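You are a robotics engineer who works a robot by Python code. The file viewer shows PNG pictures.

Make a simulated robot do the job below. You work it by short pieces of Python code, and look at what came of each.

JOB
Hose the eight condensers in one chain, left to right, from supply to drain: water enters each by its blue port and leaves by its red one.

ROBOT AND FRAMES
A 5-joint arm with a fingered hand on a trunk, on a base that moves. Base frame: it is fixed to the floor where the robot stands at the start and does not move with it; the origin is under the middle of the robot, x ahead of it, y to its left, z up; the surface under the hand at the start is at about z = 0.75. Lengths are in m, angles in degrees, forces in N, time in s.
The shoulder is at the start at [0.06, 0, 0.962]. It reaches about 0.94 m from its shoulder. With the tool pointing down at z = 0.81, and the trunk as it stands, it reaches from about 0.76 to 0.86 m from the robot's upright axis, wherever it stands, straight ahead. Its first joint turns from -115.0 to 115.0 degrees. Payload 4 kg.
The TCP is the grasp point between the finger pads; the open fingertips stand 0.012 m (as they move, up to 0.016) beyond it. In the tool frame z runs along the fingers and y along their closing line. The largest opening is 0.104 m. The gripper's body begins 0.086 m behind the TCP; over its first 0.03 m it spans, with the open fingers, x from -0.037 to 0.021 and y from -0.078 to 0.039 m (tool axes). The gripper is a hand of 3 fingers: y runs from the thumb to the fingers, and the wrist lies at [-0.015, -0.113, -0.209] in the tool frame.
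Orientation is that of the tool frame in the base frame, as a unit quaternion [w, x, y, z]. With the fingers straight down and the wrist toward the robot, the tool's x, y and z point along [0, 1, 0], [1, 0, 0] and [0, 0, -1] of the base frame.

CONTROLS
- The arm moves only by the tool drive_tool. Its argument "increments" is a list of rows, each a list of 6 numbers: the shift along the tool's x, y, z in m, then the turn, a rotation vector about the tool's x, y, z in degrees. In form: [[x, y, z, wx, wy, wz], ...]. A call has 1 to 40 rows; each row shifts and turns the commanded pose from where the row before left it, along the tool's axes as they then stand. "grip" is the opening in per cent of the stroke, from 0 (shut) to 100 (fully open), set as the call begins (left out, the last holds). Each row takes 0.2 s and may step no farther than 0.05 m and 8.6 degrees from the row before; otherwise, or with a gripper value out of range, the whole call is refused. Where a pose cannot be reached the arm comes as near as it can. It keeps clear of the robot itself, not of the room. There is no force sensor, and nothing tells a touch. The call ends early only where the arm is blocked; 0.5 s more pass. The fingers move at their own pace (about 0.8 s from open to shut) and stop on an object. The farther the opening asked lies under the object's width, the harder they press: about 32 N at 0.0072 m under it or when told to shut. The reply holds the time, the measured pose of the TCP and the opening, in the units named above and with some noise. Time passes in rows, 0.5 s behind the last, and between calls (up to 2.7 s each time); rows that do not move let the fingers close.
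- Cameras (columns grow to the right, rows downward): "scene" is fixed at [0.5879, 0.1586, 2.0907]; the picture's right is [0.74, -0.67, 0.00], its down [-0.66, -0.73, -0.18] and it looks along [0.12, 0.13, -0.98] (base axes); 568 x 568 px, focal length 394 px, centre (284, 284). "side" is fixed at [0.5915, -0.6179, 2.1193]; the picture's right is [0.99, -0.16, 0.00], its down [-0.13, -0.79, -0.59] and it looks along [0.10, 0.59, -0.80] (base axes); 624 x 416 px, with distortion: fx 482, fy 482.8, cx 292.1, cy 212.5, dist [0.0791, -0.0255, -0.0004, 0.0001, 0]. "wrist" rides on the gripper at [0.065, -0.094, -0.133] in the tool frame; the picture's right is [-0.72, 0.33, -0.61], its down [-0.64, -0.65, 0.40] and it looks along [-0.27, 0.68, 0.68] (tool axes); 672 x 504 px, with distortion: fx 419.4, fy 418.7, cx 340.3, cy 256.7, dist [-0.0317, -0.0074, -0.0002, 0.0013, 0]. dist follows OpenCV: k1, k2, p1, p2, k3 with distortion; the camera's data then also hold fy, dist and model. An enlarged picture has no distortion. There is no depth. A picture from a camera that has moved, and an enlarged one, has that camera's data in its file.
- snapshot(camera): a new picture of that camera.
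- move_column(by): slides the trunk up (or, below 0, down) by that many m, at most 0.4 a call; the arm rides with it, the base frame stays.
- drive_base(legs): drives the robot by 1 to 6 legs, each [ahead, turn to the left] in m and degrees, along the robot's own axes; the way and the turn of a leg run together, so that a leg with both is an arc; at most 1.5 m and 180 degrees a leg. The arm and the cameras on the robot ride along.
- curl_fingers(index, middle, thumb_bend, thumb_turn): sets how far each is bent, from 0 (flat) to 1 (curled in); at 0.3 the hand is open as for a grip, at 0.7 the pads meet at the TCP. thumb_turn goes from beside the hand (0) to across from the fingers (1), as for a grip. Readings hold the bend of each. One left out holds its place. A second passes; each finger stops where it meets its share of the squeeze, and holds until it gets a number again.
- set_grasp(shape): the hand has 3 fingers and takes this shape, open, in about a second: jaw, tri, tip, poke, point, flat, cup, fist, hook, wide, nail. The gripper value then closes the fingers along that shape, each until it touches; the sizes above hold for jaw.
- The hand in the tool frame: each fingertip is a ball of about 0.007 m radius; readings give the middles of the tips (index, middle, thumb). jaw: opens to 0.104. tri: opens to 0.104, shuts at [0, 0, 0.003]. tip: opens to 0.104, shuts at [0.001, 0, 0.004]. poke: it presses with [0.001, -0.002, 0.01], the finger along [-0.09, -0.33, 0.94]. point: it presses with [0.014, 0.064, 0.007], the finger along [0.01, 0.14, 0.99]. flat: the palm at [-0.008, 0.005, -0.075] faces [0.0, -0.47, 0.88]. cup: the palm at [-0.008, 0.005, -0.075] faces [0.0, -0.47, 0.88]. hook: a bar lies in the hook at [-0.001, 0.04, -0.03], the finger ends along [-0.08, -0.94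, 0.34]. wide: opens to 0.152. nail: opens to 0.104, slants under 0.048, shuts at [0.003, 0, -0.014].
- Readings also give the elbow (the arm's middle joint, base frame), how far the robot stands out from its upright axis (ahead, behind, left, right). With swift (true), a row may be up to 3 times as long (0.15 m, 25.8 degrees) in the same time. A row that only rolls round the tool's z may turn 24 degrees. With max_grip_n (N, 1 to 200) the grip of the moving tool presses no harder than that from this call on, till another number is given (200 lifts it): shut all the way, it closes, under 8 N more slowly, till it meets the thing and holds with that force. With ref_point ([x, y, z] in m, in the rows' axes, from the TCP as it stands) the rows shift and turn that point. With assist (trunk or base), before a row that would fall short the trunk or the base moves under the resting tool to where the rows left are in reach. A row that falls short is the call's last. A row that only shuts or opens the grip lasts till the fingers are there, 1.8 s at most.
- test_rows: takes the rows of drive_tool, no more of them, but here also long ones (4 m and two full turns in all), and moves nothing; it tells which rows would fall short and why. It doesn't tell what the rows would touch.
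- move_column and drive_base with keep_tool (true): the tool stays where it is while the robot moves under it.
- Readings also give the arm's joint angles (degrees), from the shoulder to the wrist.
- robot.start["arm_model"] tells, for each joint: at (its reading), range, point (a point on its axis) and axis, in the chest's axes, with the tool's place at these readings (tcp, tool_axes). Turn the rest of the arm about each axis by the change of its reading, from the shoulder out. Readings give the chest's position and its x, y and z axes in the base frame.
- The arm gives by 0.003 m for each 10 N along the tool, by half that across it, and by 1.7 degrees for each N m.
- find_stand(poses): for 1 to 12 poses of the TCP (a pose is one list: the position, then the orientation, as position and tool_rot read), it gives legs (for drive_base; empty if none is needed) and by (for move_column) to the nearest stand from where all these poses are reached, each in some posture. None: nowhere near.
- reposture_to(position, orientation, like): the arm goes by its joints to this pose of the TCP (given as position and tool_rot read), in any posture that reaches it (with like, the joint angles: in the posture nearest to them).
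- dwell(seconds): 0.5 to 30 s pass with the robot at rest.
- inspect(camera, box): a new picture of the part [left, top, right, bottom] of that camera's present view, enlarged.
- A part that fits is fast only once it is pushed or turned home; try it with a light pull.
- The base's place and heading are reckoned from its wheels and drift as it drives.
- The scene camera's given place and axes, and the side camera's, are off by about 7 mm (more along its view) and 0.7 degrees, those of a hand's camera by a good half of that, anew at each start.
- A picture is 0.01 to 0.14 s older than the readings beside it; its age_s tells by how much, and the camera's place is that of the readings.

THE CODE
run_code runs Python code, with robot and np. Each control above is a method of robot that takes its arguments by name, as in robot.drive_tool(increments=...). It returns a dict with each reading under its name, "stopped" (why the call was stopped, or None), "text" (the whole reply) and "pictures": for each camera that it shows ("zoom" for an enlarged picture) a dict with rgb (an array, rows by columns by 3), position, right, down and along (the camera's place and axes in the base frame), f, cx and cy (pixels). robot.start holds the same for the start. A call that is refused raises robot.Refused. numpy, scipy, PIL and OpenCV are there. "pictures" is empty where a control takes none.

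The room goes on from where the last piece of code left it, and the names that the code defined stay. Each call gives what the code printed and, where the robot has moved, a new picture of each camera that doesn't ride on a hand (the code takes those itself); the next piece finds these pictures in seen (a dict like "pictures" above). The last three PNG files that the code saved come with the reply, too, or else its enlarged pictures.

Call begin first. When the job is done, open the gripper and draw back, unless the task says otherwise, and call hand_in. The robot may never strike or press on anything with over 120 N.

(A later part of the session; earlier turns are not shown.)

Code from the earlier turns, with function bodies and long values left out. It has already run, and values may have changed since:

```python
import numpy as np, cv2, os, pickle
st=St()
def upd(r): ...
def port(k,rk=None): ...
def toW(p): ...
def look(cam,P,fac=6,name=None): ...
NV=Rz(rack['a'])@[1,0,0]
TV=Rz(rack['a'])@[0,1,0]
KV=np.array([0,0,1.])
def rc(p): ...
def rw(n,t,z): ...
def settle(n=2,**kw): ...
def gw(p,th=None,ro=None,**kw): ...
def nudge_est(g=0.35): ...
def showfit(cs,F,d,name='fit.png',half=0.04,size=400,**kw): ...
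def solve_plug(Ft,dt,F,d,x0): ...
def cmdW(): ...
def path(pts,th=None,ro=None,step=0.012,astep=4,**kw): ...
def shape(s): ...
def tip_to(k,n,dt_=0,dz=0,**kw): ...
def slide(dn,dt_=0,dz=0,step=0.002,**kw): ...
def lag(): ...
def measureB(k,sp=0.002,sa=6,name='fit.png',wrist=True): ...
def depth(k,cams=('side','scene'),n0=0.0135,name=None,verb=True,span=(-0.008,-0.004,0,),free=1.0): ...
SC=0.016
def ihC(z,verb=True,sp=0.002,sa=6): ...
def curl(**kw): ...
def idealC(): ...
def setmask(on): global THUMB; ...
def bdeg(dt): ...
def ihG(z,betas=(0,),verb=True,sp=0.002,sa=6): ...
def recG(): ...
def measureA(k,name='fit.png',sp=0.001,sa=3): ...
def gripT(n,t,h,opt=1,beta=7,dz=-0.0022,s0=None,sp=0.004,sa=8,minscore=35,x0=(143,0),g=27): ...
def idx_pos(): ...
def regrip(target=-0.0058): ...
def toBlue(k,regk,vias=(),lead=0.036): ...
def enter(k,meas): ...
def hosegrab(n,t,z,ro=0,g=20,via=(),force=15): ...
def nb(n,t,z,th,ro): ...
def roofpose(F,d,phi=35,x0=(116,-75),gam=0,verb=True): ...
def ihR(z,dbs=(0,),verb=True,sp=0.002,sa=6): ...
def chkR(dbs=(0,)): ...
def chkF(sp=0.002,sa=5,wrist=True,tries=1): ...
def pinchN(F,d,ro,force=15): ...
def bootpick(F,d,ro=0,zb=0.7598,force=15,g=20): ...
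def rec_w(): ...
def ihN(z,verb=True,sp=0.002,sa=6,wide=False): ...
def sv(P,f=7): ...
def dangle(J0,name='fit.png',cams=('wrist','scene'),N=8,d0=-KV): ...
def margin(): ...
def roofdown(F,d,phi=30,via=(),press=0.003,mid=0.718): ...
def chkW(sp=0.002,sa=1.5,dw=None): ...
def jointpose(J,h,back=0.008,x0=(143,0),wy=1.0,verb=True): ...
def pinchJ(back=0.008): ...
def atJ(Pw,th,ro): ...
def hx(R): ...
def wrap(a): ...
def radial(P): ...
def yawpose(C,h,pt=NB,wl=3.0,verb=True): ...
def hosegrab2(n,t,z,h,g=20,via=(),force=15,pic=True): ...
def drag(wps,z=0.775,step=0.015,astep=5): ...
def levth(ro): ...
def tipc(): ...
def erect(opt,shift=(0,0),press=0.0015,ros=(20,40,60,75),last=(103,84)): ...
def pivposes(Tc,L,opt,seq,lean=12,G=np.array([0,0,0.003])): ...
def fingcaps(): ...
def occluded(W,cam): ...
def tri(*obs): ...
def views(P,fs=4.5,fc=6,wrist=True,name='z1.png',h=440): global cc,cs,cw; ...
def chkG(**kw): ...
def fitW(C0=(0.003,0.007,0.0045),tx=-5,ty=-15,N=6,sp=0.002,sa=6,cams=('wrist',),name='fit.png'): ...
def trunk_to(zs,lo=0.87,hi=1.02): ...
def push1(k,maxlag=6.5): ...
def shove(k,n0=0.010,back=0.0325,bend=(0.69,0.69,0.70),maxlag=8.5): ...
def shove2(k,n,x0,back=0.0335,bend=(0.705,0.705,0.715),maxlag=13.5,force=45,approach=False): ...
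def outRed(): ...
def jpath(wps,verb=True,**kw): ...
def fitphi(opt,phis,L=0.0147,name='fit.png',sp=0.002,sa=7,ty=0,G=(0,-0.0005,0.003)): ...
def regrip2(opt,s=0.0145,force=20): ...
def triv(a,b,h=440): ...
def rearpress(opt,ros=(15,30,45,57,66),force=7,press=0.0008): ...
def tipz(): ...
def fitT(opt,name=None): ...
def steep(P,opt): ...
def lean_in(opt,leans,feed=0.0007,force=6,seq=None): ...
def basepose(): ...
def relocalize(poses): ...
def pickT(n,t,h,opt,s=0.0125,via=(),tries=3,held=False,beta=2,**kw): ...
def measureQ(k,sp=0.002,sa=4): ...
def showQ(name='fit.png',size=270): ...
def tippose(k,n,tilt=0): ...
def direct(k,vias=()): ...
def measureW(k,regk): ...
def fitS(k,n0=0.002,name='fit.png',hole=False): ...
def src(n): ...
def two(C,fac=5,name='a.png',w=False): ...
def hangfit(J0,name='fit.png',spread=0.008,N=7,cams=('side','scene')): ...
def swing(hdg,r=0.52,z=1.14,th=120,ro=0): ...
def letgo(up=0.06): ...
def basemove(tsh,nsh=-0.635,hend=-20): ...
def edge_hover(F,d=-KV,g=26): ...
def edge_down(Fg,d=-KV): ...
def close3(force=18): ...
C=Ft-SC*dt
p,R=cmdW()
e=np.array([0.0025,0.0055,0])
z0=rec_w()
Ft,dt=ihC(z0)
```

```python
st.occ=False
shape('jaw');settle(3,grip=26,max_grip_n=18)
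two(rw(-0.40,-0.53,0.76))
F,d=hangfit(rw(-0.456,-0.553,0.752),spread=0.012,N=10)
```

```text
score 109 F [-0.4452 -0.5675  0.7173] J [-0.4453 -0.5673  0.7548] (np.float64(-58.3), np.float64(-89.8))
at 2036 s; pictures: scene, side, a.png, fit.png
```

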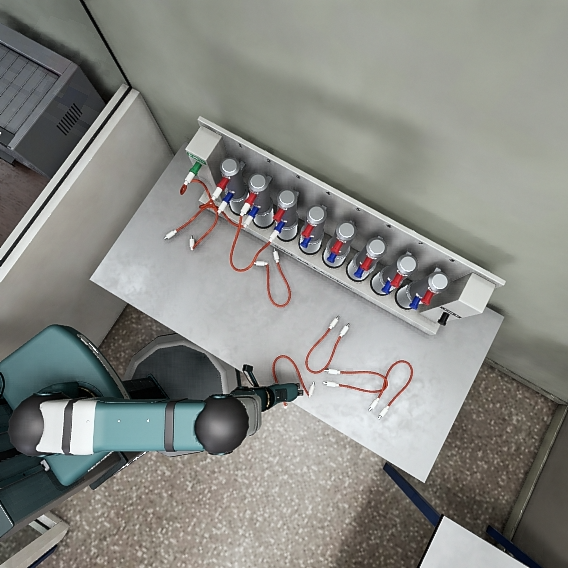

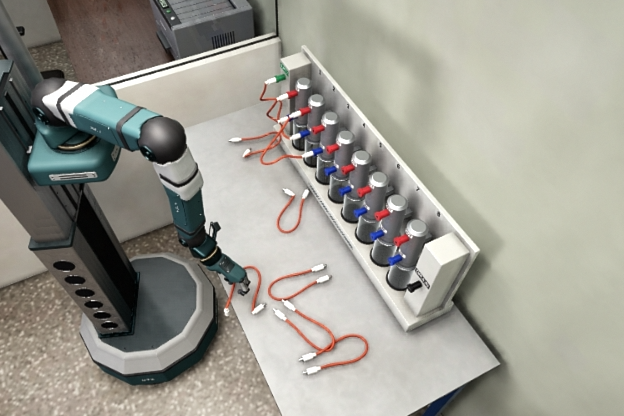

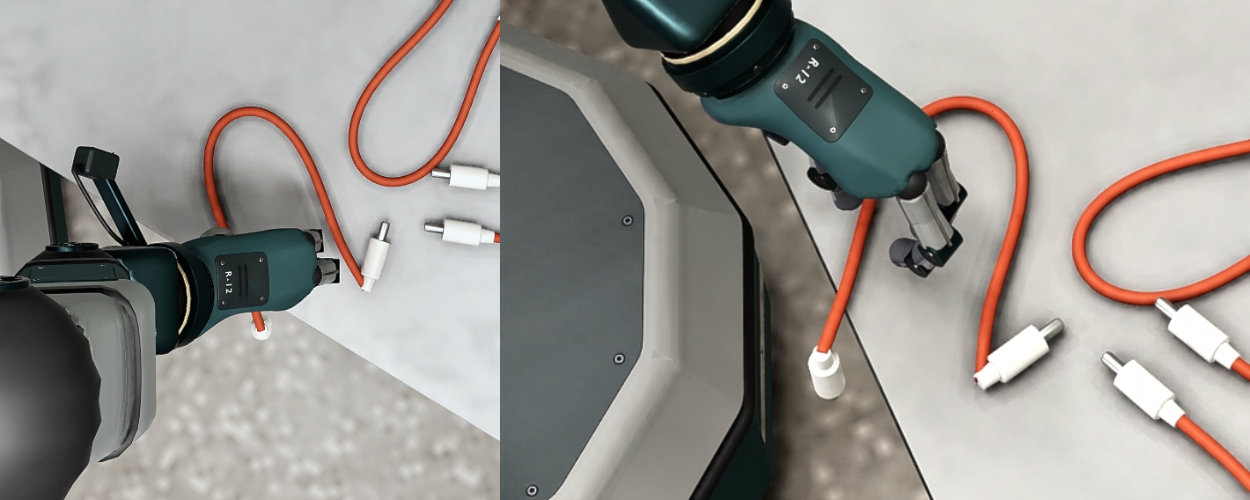

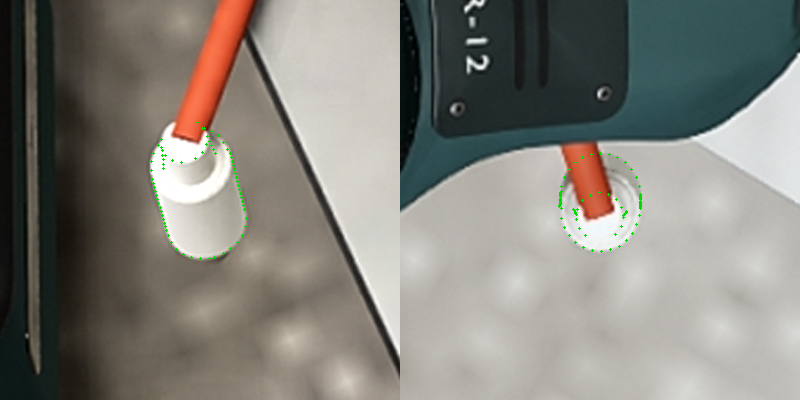

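```python
def redmask(rgb):
    a=rgb.astype(float);return (a[...,0]>1.55*a[...,1]+15)&(a[...,0]>70)&(a[...,1]>a[...,2]*0.9)
def hose_near(n,t,cams=('scene','side'),r=0.016,z=0.7535):
    out=[]
    for cam in cams:
        c=look(cam,rw(n,t,z),7);m=redmask(c['rgb']);v,u=np.nonzero(m)
        D=c['along'][None]+((u-c['cx'])/c['f'])[:,None]*c['right']+((v-c['cy'])/c['f'])[:,None]*c['down']
        P=c['position']+D*((z-c['position'][2])/D[:,2])[:,None];Q=np.c_[(P-rw(0,0,0))@NV,(P-rw(0,0,0))@TV];q=np.array([n,t]);ok=True
        for i in range(3):
            s=Q[np.linalg.norm(Q-q,axis=1)<r]
            if len(s)<60: ok=False;break
            mu=s.mean(0);w,V=np.linalg.eigh(np.cov(s.T));a=V[:,1];q=mu+a*((np.array([n,t])-mu)@a)
        if ok:
            h=np.degrees(np.arctan2(a[1],a[0]));tg=radial(rw(*q,z))+90;h=tg+(h-tg+90)%180-90
            print('  ',cam,q.round(4),'h %.0f rel %.0f'%(h,h-tg),'width %.1f len %.1f'%tuple(np.sqrt(w*12)*1e3));out.append((q,h,np.sqrt(w[1]*12),np.sqrt(w[0]*12)))
    good=[o for o in out if o[2]>0.026 and o[3]<0.0095] or out
    return (*good[0][0],good[0][1])
n,t,h=hose_near(-0.402,-0.522,cams=('side',))
ok=hosegrab2(n,t,0.7535,h,force=15);print(ok)
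if ok:
    drag([(n-0.013,t+0.004,h-8)],z=0.760,step=0.006);drag([(n-0.021,t+0.002,h-10)],z=0.760,step=0.006);drag([(n-0.008,t-0.002,h-10)],z=0.760,step=0.006)
    upd(robot.dwell(seconds=3));two(rw(-0.40,-0.53,0.76))
    F,d=hangfit(rw(-0.457,-0.562,0.754),spread=0.012,N=10)
```

```text
side [-0.406  -0.5191] h 54 rel 21 width 6.7 len 31.6
rel 21 th 140 ro -27 x el -17 y el -0 hx 54 [ 36.  86. 105. -51.] True (0.0071, 'hand[6, -32, -14]', 'table')
lag 0.7 [-0.8 -0.9  1. ]
gap 0.0 [[3.5, 6.1, -12.8], [-9.1, -2.6, -57.8], [2.3, -10.6, -14.1]]
True
score 120 F [-0.4633 -0.5569  0.7081] J [-0.4632 -0.5567  0.7456] (np.float64(-122.8), np.float64(-89.7))
at 2051 s; pictures: scene, side, w.png, a.png, fit.png
```

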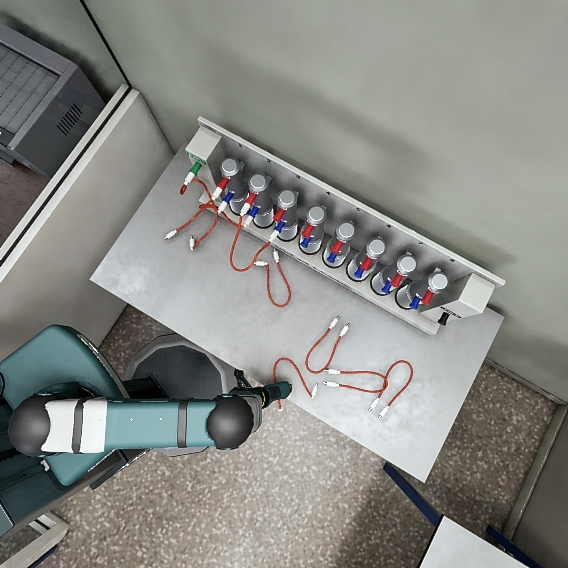

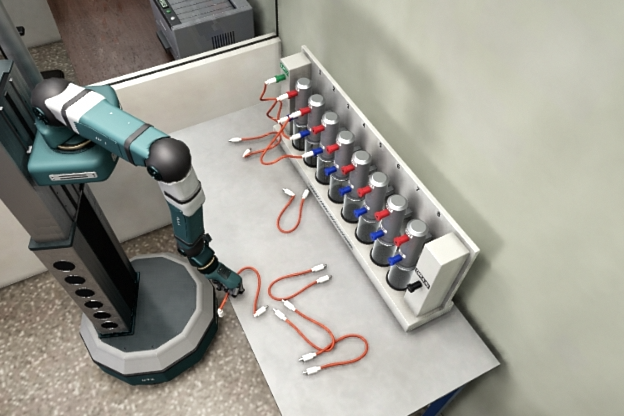

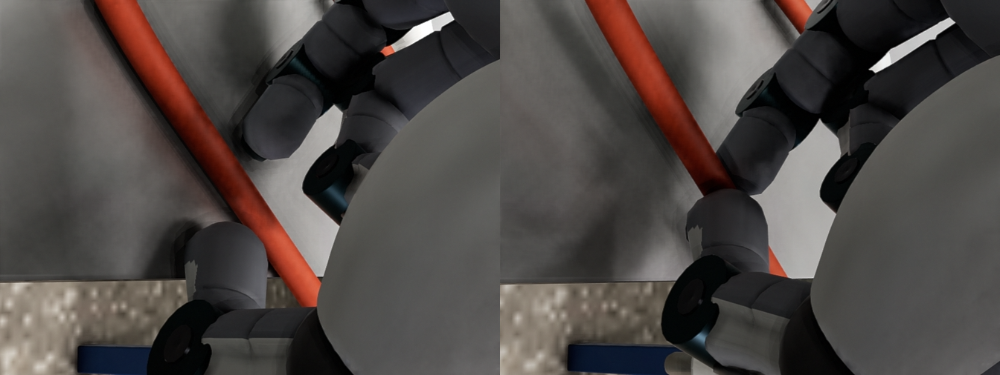

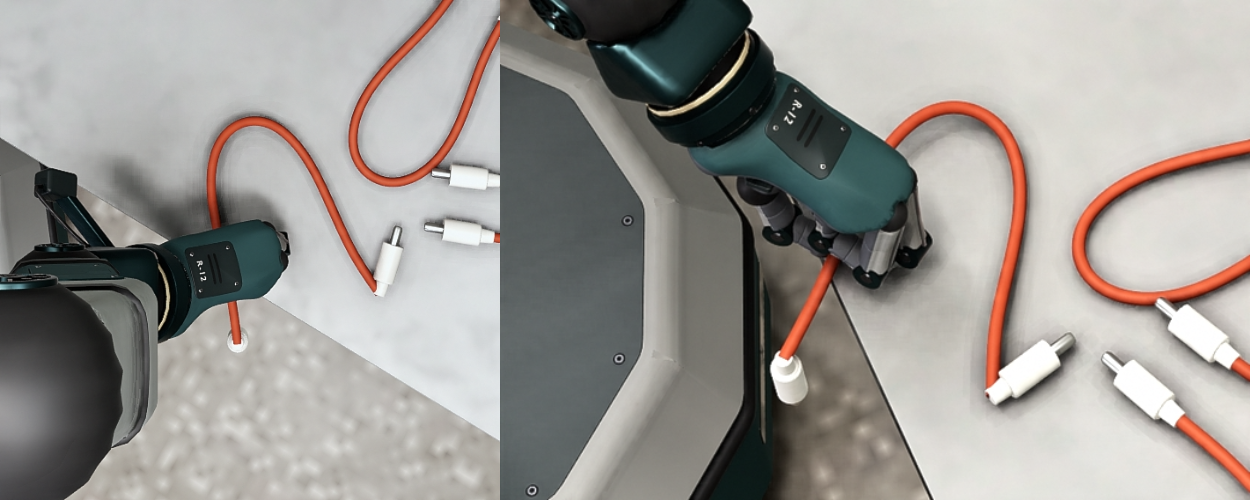

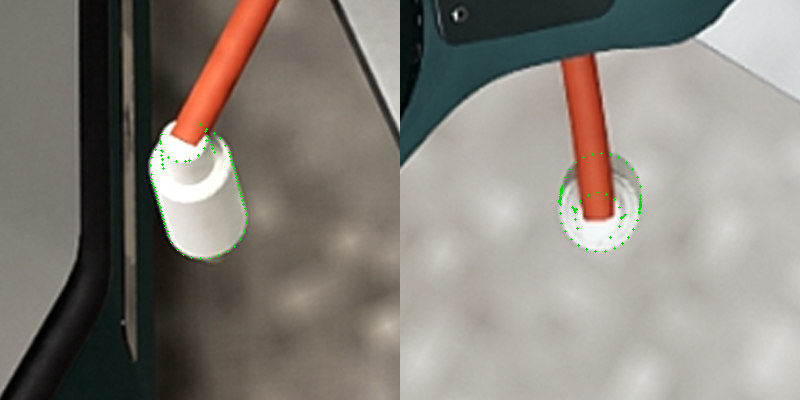

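```python
drag([(n-0.007,t-0.014,h-5)],z=0.759,step=0.005)
upd(robot.dwell(seconds=2));F,d=hangfit(rw(-0.457,-0.572,0.75),spread=0.012,N=10)
if -0.4605<rc(F)[0]<-0.453:
    settle(2,grip=8,max_grip_n=7);settle(2,grip=20);upd(robot.dwell(seconds=1));slide(0,0,0.06,step=0.012)
    shape('jaw');settle(3,grip=26,max_grip_n=18)
    F,d=hangfit(F-0.0375*d,spread=0.012,N=10)
two(rw(-0.40,-0.53,0.76))
```

```text
score 111 F [-0.4615 -0.5715  0.7118] J [-0.4616 -0.5714  0.7493] (np.float64(-46.0), np.float64(-89.8))
at 2054 s; pictures: scene, side, fit.png, a.png
```

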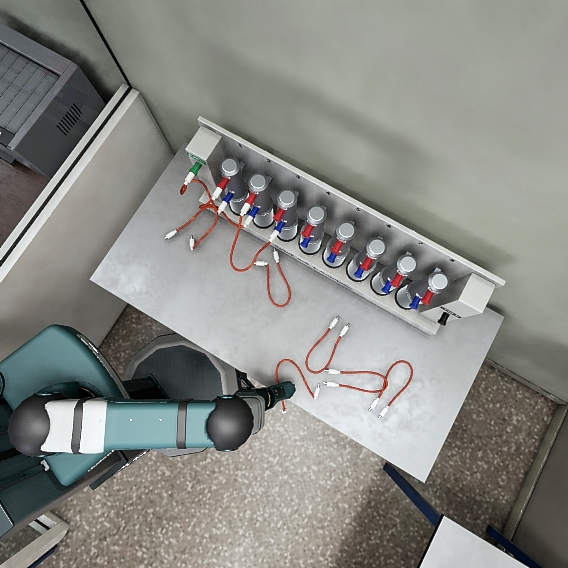

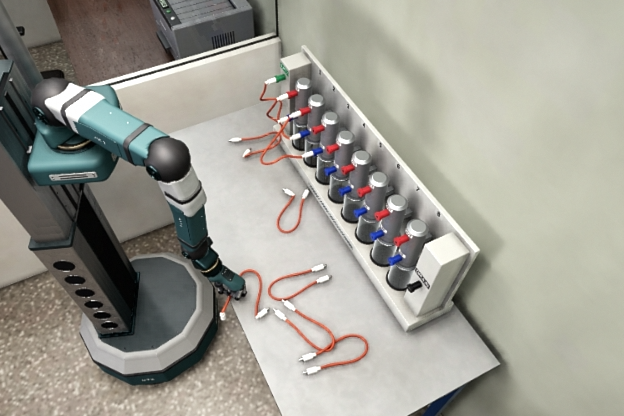

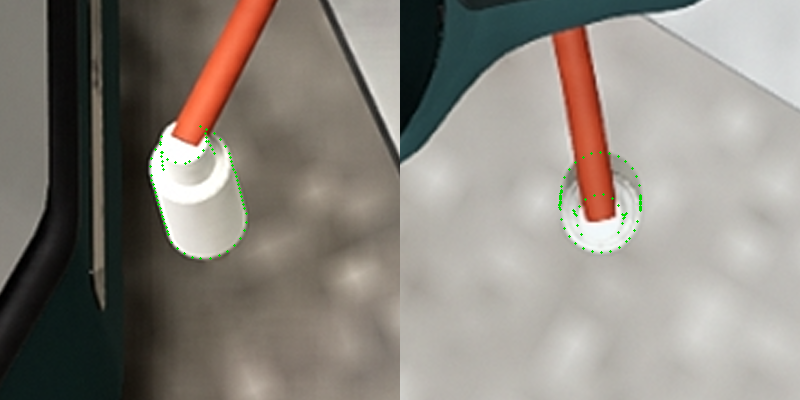

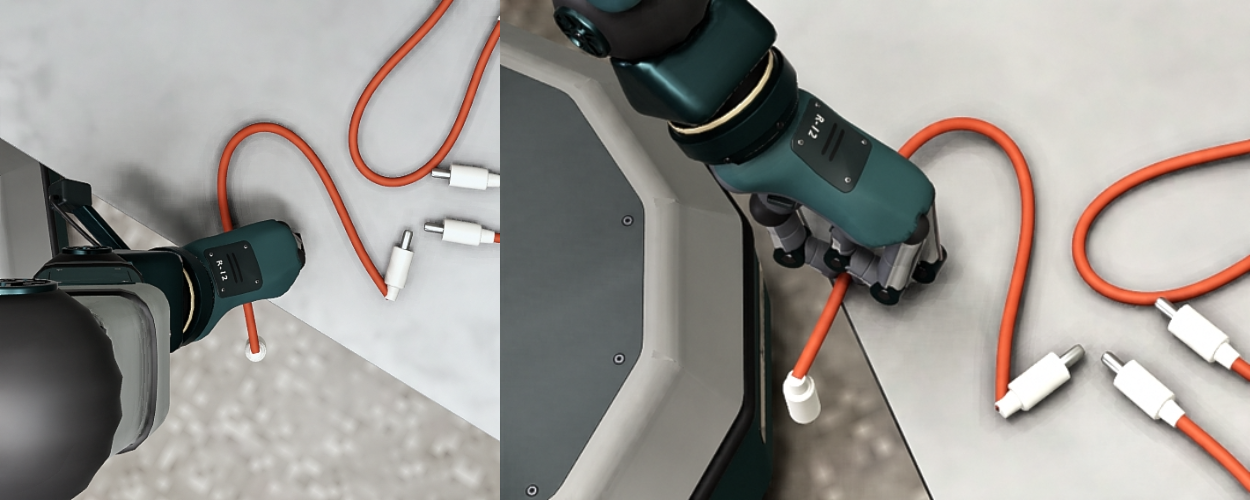

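```python
slide(0.004,0,0,step=0.004)
settle(2,grip=8,max_grip_n=7);settle(2,grip=20);upd(robot.dwell(seconds=1));slide(0,0,0.06,step=0.012)
shape('jaw');settle(3,grip=26,max_grip_n=18)
F,d=hangfit(F-0.0375*d+0.005*NV,spread=0.012,N=10)
two(rw(-0.40,-0.53,0.76))
```

```text
score 113 F [-0.4538 -0.5754  0.7168] J [-0.4538 -0.5754  0.7543] (np.float64(-178.8), np.float64(-89.9))
at 2063 s; pictures: scene, side, fit.png, a.png
```

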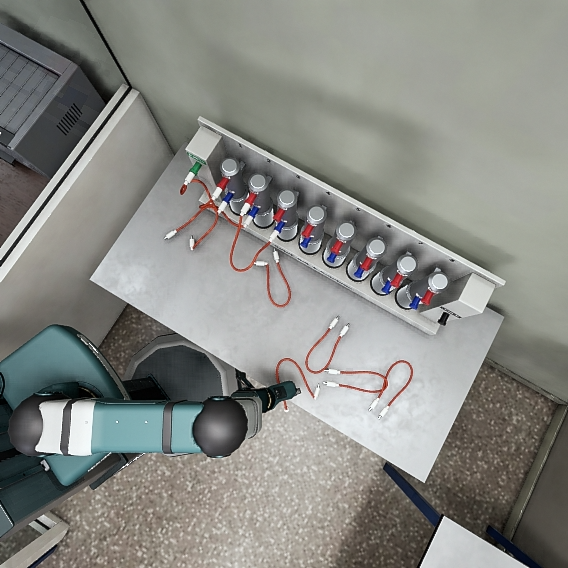

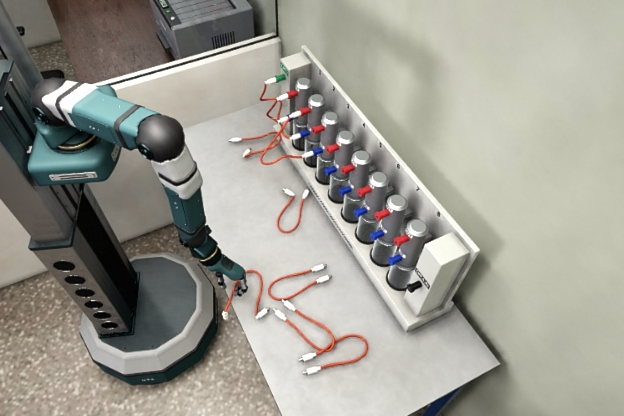

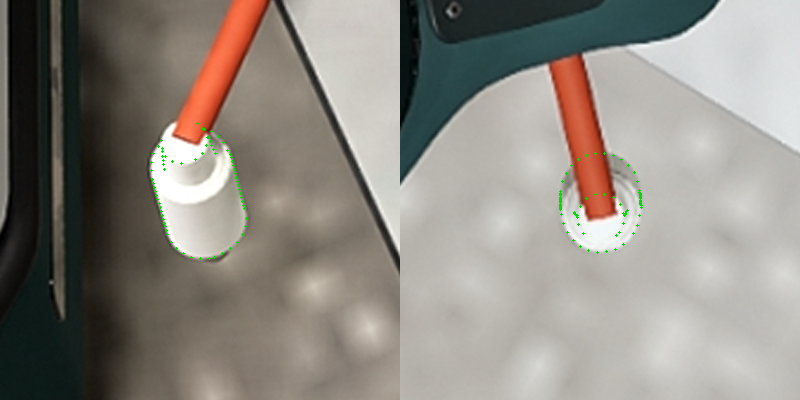

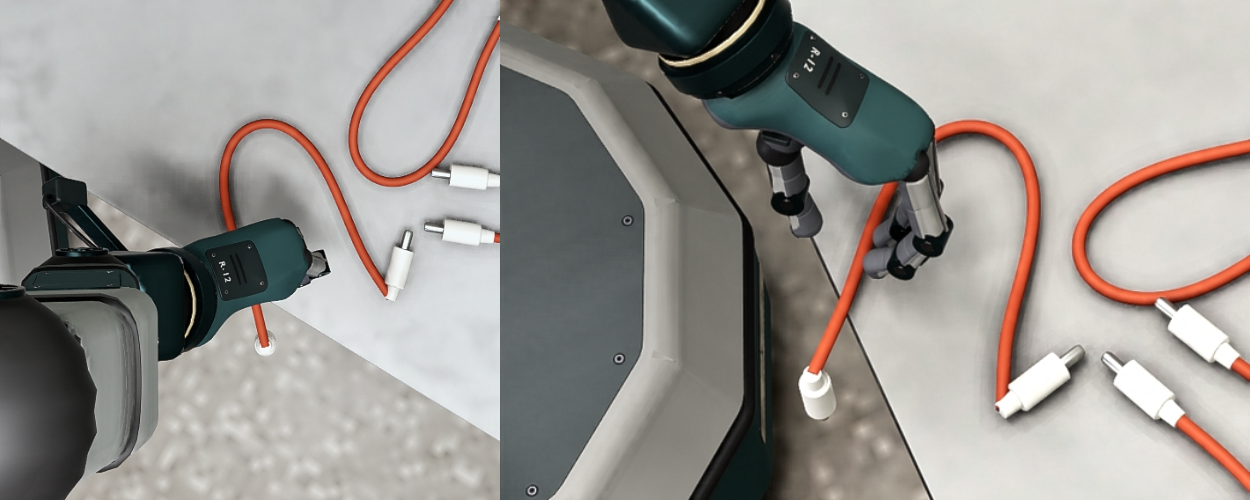

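```python
def edge_down(Fg,d=-KV,C0=(-0.0028,-0.0003)):
    st.Ft,st.dt=np.array([C0[0],C0[1],0.0035+SC]),np.array([0,0,1.]);gp,gth,gro,q_,ok=solve_plug(st.Ft,st.dt,Fg,d,(143,0));st.gp=gp
    settle(1,grip=24);l0=lag()[0];gw(gp+0.015*KV,gth,gro,step=0.007,verb=False);l1=lag()[0];gw(gp,step=0.005,verb=False);print('lag',l0,l1,lag()[0])
    z0=rec_w();Ft,dt=ihC(z0);showfit([z0],*z0['fit'],'fit2.png');C=Ft-SC*dt
    if st.score<25 or abs(C[0]-C0[0])>0.004 or abs(C[1]-C0[1])>0.004: raise ValueError('off centre')
    e=np.r_[C[:2]-C0,0]
    if np.linalg.norm(e)>0.0012: p,R=cmdW();gw(p+R@e*0.8,step=0.003,verb=False);print('recentred',e*1e3,lag()[0])
setmask(True);Fg=edge_hover(F);edge_down(Fg);close3()
fitW(C0=(-0.002,0.003,0.0035),tx=0,ty=-8,N=4);print(lag())
```

```text
wrist score 52 diff [-0.2  0.6 -0.2] depth -0.1 (np.float64(-116.2), np.float64(-89.5))
shift [-0.2  0.7] [[7.0, 20.9, 3.8], [-10.9, 20.2, 4.0], [0.3, -21.0, 3.0]]
lag [-0.4  0.2  1.1] [-1.5  0.5  1.4] [-1.4  0.9  0.4]
  t 2067.7 score 37 C [-2.8  1.9  4.5] tilt x 0.7 y -0.8 tips [[6.2, 20.4, 3.7], [-11.9, 20.4, 4.3], [-0.2, -20.3, 2.8]] gap 0.0249
recentred [-0.0272  2.1516  0.    ] [-1.   0.4  0.7]
   curl {'index': 0.66, 'middle': 0.66} [0.66, 0.66, 0.61, 1.0] [[6.8, 12.0, 3.6], [-11.8, 12.8, 4.1], [-0.2, -20.3, 2.8]] gap 0.0181 None
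   curl {'thumb_bend': 0.73} [0.64, 0.62, 0.72, 1.0] [[6.9, 13.7, 4.5], [-11.9, 15.6, 4.4], [2.5, -1.2, 1.3]] gap 0.0009 None
score 26 C [-3.6  9.5  3.2] tilt x 4.8 y -15.0 tip [-0.451  -0.5776  0.7042] [[6.9, 13.7, 4.5], [-11.9, 15.6, 4.4], [2.5, -1.2, 1.3]]
   inside 8.9 mm, to index 11.4 middle 10.2 thumb 12.4, middle ahead -2.4, pinch behind face 14.8
(array([-0.9,  0.4,  0.7]), array([ 0.4,  0. , -0.1]))
at 2071 s; pictures: scene, side, fit2.png, fit.png
```

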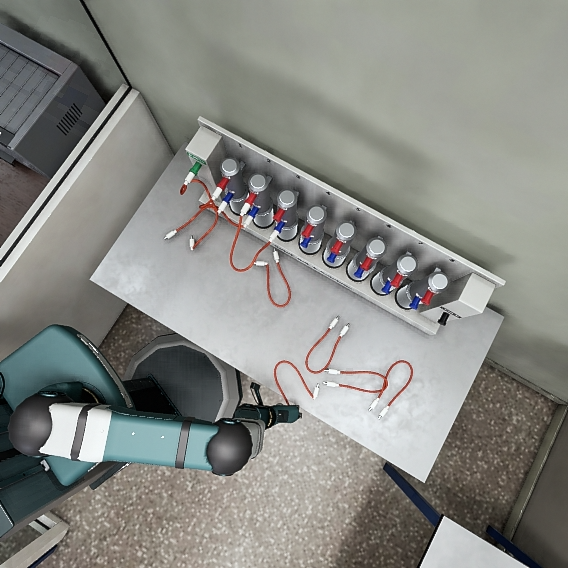

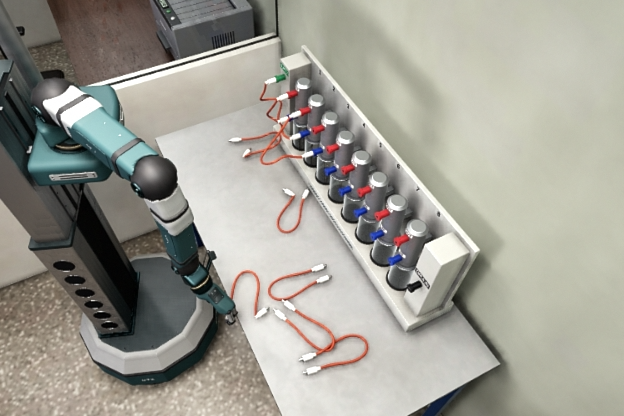

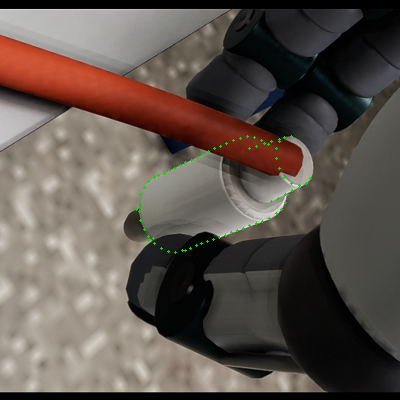

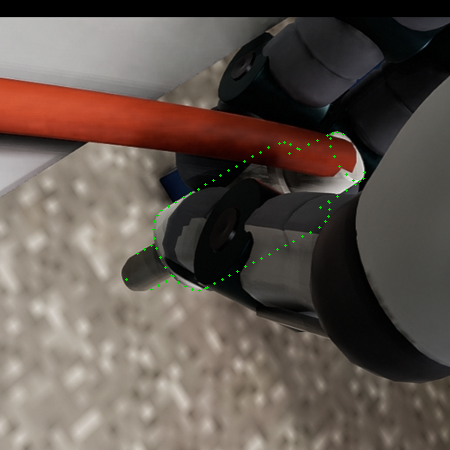

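```python
slide(-0.002,0,0.058,step=0.008);print((st.tips*1e3).round(1).tolist())
slide(0.07,0.03,0.03,step=0.012)
st.occ=True;setmask(False)
fitW(C0=(-0.003,0.008,0.003),tx=3,ty=-14,N=5,cams=('wrist','side'))
```

```text
[[6.9, 13.7, 4.5], [-11.9, 15.6, 4.4], [2.5, -1.2, 1.3]]
score 77 C [-2.8  9.4  3.2] tilt x 4.4 y -14.8 tip [-0.3821 -0.5472  0.7922] [[6.9, 13.7, 4.5], [-11.9, 15.6, 4.4], [2.5, -1.2, 1.3]]
   inside 8.0 mm, to index 10.6 middle 11.0 thumb 11.9, middle ahead -2.2, pinch behind face 14.9
at 2075 s; pictures: scene, side, fit.png
```

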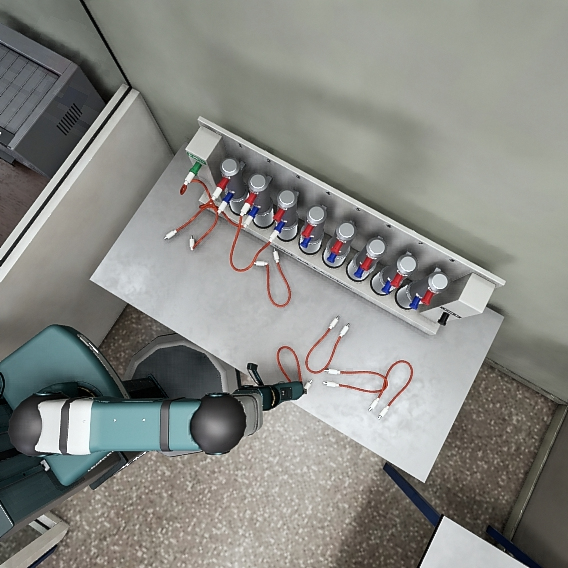

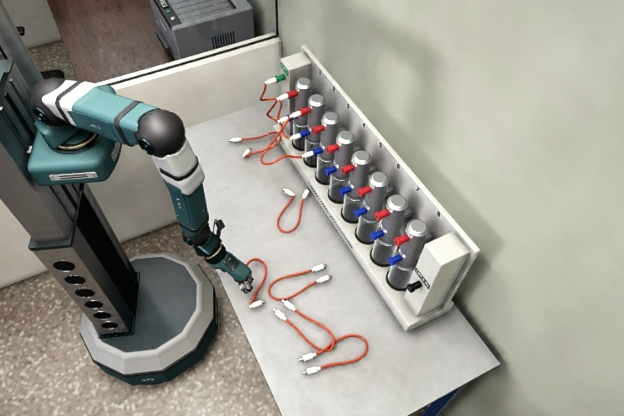

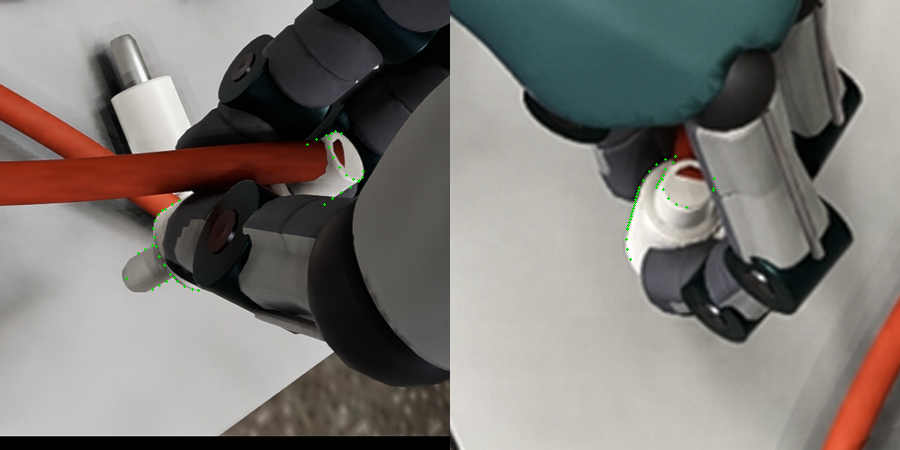

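```python
k='b4'
def to_port(k,x0=(132,155),back=0.075,zc=1.02):
    p_,th_,ro_,q_,ok=solve_plug(st.Ft,st.dt,port(k)-(back+0.014)*NV,NV,x0);print('port pose',round(th_),round(ro_),q_.round(),ok)
    if not ok: raise ValueError('no pose')
    n0,t0,z0=rc(toW(st.cp));tk=rc(port(k))[1];tm=min(tk-0.04,(t0+tk)/2)
    path([(rw(max(n0,-0.33),t0,0.93),143,0),(rw(-0.27,tm,zc),150,0),(rw(-0.25,tm,zc),172,0)],step=0.02,astep=5)
    path([(rw(-0.24,tm,zc),172,ro_)],step=0.02,astep=7)
    path([(rw(-0.20,(tm+tk)/2,zc),th_,ro_),p_+0.02*KV-0.03*NV,p_],step=0.015,astep=5);settle(2);nudge_est(0.4);print(st.worst,(st.tips*1e3).round(1).tolist())
to_port(k)
measureB(k,sp=0.002,sa=5)
```

```text
port pose 138 146 [  1.  59.   0. 114.   0. -35. 146.] True
(0.1017, 'hand[-8, -30, -14]', 'b3') [[5.4, 11.6, 2.3], [-10.9, 13.8, 3.9], [-0.9, -7.6, 1.5]]
t 2088.1 score 70/97 tip (n,t,z) [-72.8   2.2  -2.7] rear (t,z) [5.6 5.8] dir [-3.8 -9.4] | hand C [-5.4  4.5  5. ] beta 83.7 psi -4.6 gap 0.0056
at 2089 s; pictures: scene, side, fit.png
```

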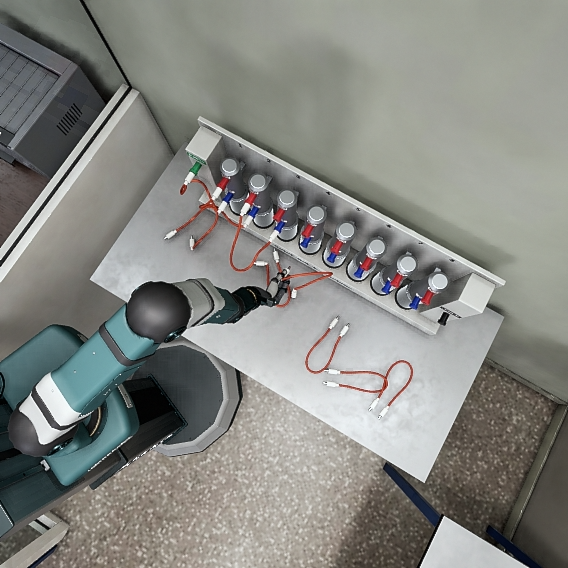

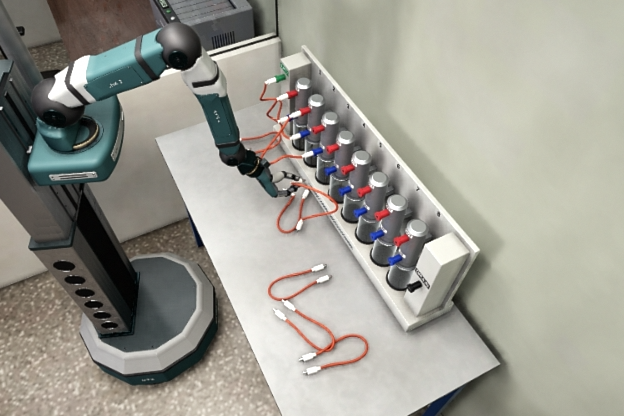

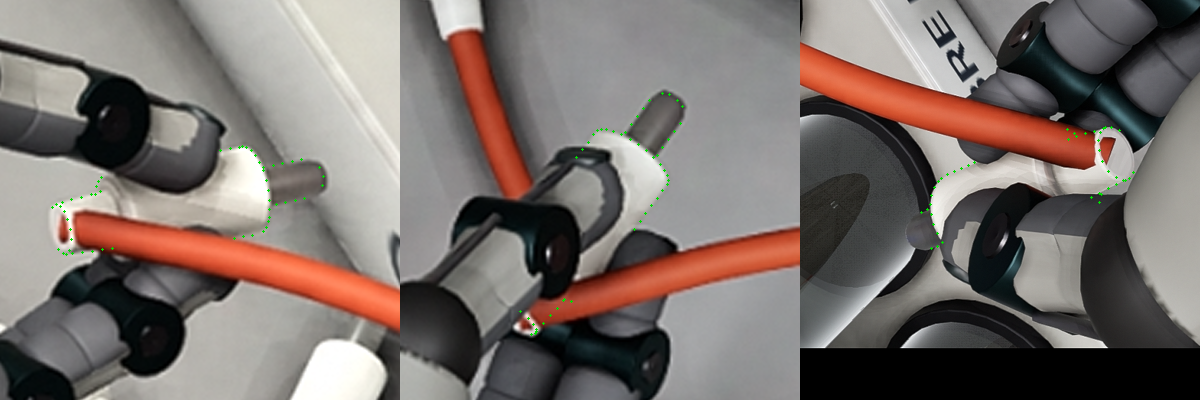

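```python
print(st.r['bend'],(st.tips*1e3).round(1).tolist());measureB(k,sp=0.0015,sa=3,name=None)
tip_to(k,-0.035,step=0.01);print(st.cth,st.cro)
measureB(k,sp=0.0015,sa=3);print(st.r['bend'],(st.tips*1e3).round(1).tolist(),margin())
two(port(k)-0.04*NV-0.04*KV-0.04*TV,fac=4.5)
```

```text
[0.67, 0.65, 0.67, 1.0] [[5.4, 11.6, 2.3], [-10.9, 13.8, 3.9], [-0.9, -7.6, 1.5]]
t 2088.1 score 72/98 tip (n,t,z) [-72.8   2.2  -2.8] rear (t,z) [5.5 5.6] dir [-3.8 -9.4] | hand C [-5.5  4.6  5. ] beta 83.6 psi -4.7 gap 0.0056
127.07044891442663 140.92836210400094
t 2091.1 score 68/102 tip (n,t,z) [-34.3  -1.   -0.5] rear (t,z) [-0.7 -0.2] dir [-0.3 -0.3] | hand C [-4.9  5.3  5.7] beta 83.8 psi -4.3 gap 0.0056
[0.67, 0.65, 0.67, 1.0] [[5.4, 11.6, 2.3], [-10.9, 13.8, 3.9], [-0.9, -7.6, 1.5]] inside 8.2 mm, to index 12.2 middle 10.2 thumb 13.8, middle ahead 0.1, pinch behind face 18.1
at 2093 s; pictures: scene, side, fit.png, a.png
```

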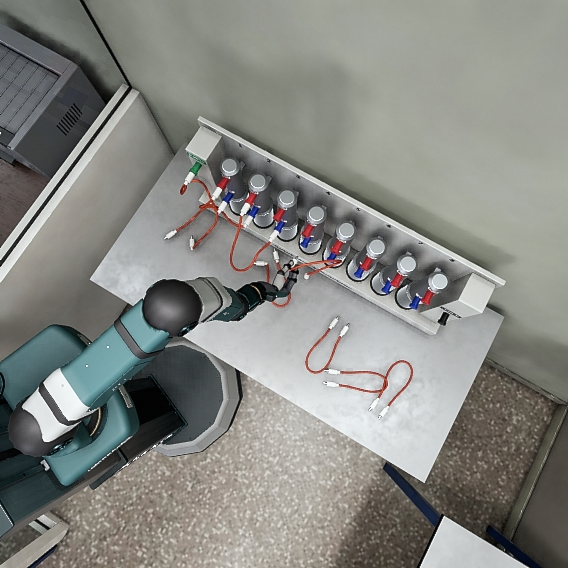

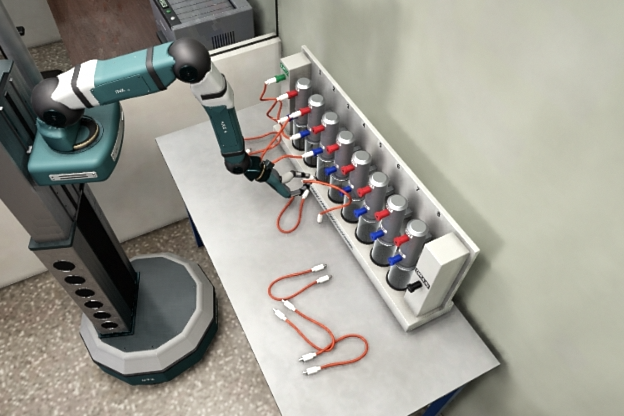

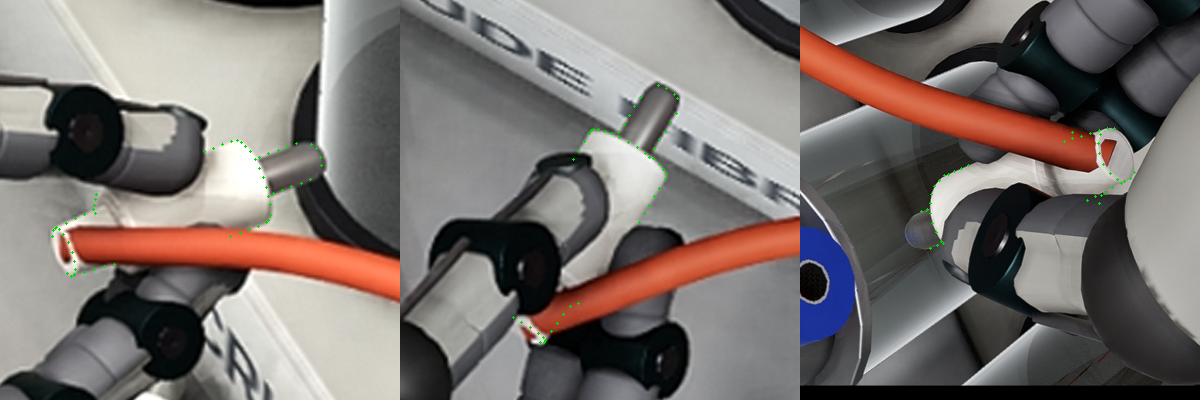

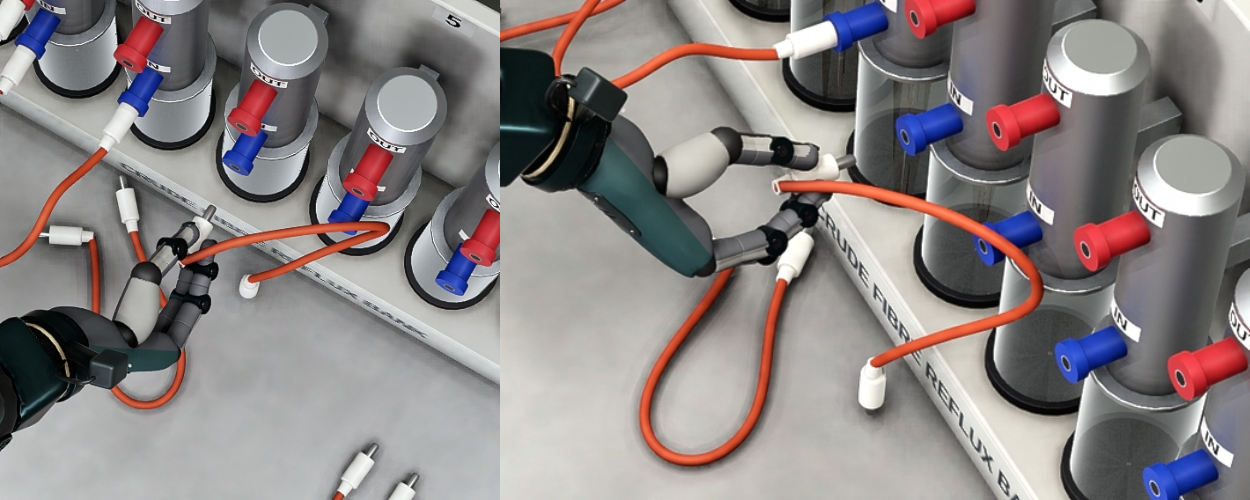

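```python
n=push1(k);print(n,(st.tips*1e3).round(1).tolist())
two(port(k)-0.04*NV-0.04*KV-0.04*TV,fac=4.5)
```

```text
t 2093.8 score 62/98 tip (n,t,z) [-3.9 -0.9  0.1] rear (t,z) [-0.7 -0.5] dir [-0.2  0.6] | hand C [-4.4  5.8  5.7] beta 83.1 psi -4.8 gap 0.0056
t 2096.0 score 59/96 tip (n,t,z) [ 3.3 -0.2  0.5] rear (t,z) [-0.  -0.3] dir [-0.1  0.9] | hand C [-4.3  5.8  3.5] beta 82.8 psi -4.8 gap 0.0056
   lag [-0.4 -1.4  0.1] [-0.3 -0.1  0.2]
   8.0 [-1.3 -1.6  0.6]   8.8 [-2.1 -2.  -0. ]
  depth b4 score 40 tip (n,t,z) [ 8.8 -0.1  0.3] rear (t,z) [-1.6  0.4] dir [ 1.7 -0.2] lag [-2.1 -2.  -0. ] [-0.5 -0.2  0.4]
0.008821394601554467 [[7.2, 12.0, 3.6], [-10.9, 13.8, 3.9], [-0.8, -7.0, 1.3]]
at 2098 s; pictures: scene, side, fit.png, a.png
```

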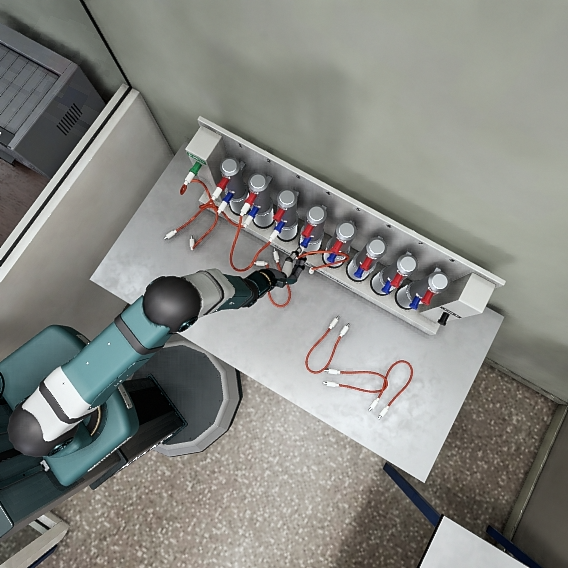

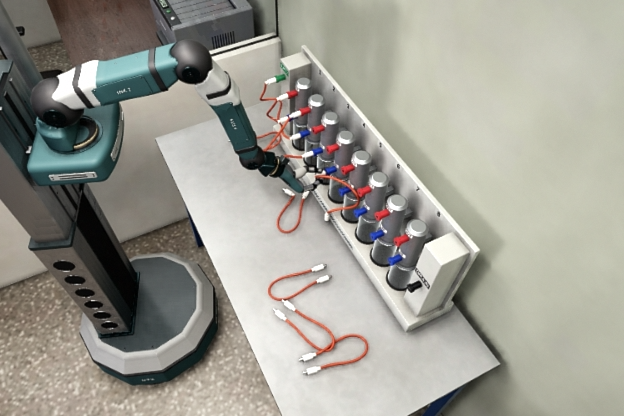

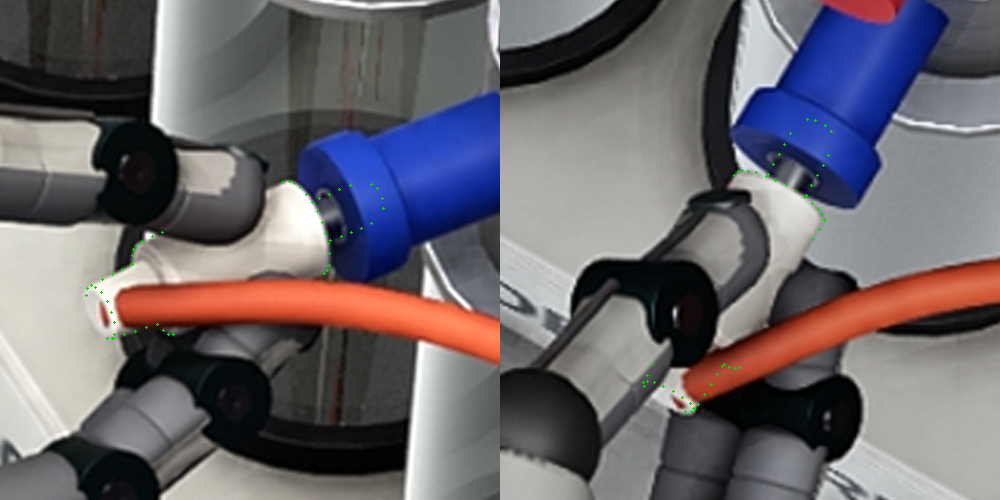

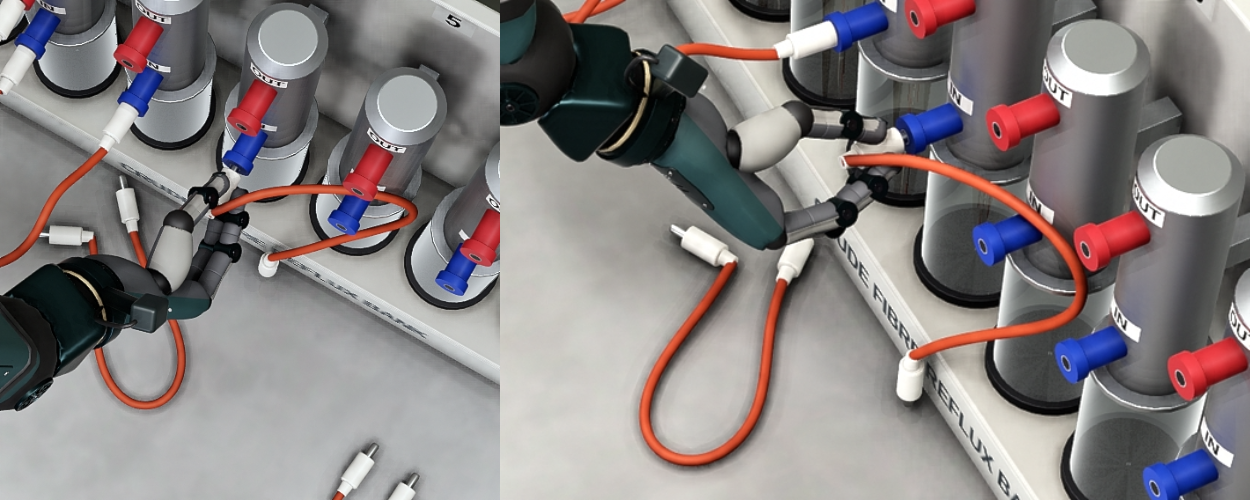

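```python
curl(index=0.59,middle=0.59,thumb_bend=0.59)
n=depth(k,n0=n,span=(0,),verb=True)
n=shove2(k,n,(st.cth,st.cro));print(n)
two(port(k)-0.04*NV-0.04*KV-0.04*TV,fac=4.5)
```

```text
curl {'index': 0.59, 'middle': 0.59, 'thumb_bend': 0.59} [0.59, 0.59, 0.59, 1.0] [[6.0, 20.4, 4.0], [-11.1, 22.1, 3.6], [-4.8, -21.0, 2.2]] gap 0.0282 None
  depth b4 score 87 tip (n,t,z) [ 9.   0.2 -0.1] rear (t,z) [-1.   0.9] dir [ 1.3 -1.1] lag [ 1.5 -1.2  0.3] [-0.2 -0.1  0.2]
   curl {'index': 0.705, 'middle': 0.705, 'thumb_bend': 0.715} [0.66, 0.69, 0.71, 1.0] [[6.4, 11.0, 5.6], [-9.9, 7.9, 3.2], [-2.1, -7.0, 2.6]] gap 0.0047 None
   lag [ 0.2 -0.8 -0.5] [ 0.1 -0.  -0.9]
   8.8 [-2.6  1.  -1.4]   8.8 [-5.4  1.  -1.7]   9.6 [-6.   0.3  0.5]   12.0 [-4.4  0.6 -0.9]   13.1 [-6.2  0.9  0.4]   13.9 [-6.6  0.7 -0.5][[6.6, 9.3, 5.5], [-10.6, 6.9, 4.2], [0.4, -8.8, 3.0]]
   curl {'index': 0.56, 'middle': 0.56, 'thumb_bend': 0.56} [0.57, 0.56, 0.55, 0.99] [[5.6, 25.5, 5.0], [-11.4, 25.5, 4.7], [2.8, -28.1, 3.1]] gap 0.0372 None
  depth b4 score 106 tip (n,t,z) [14.2 -0.   0.1] rear (t,z) [-0.6 -0.5] dir [0.6 0.6] lag [ 0.3 -1.6  0.2] [-0.3 -0.2  0.1]
0.014197385448911408
at 2108 s; pictures: scene, side, fit2.png, fit.png, a.png
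```

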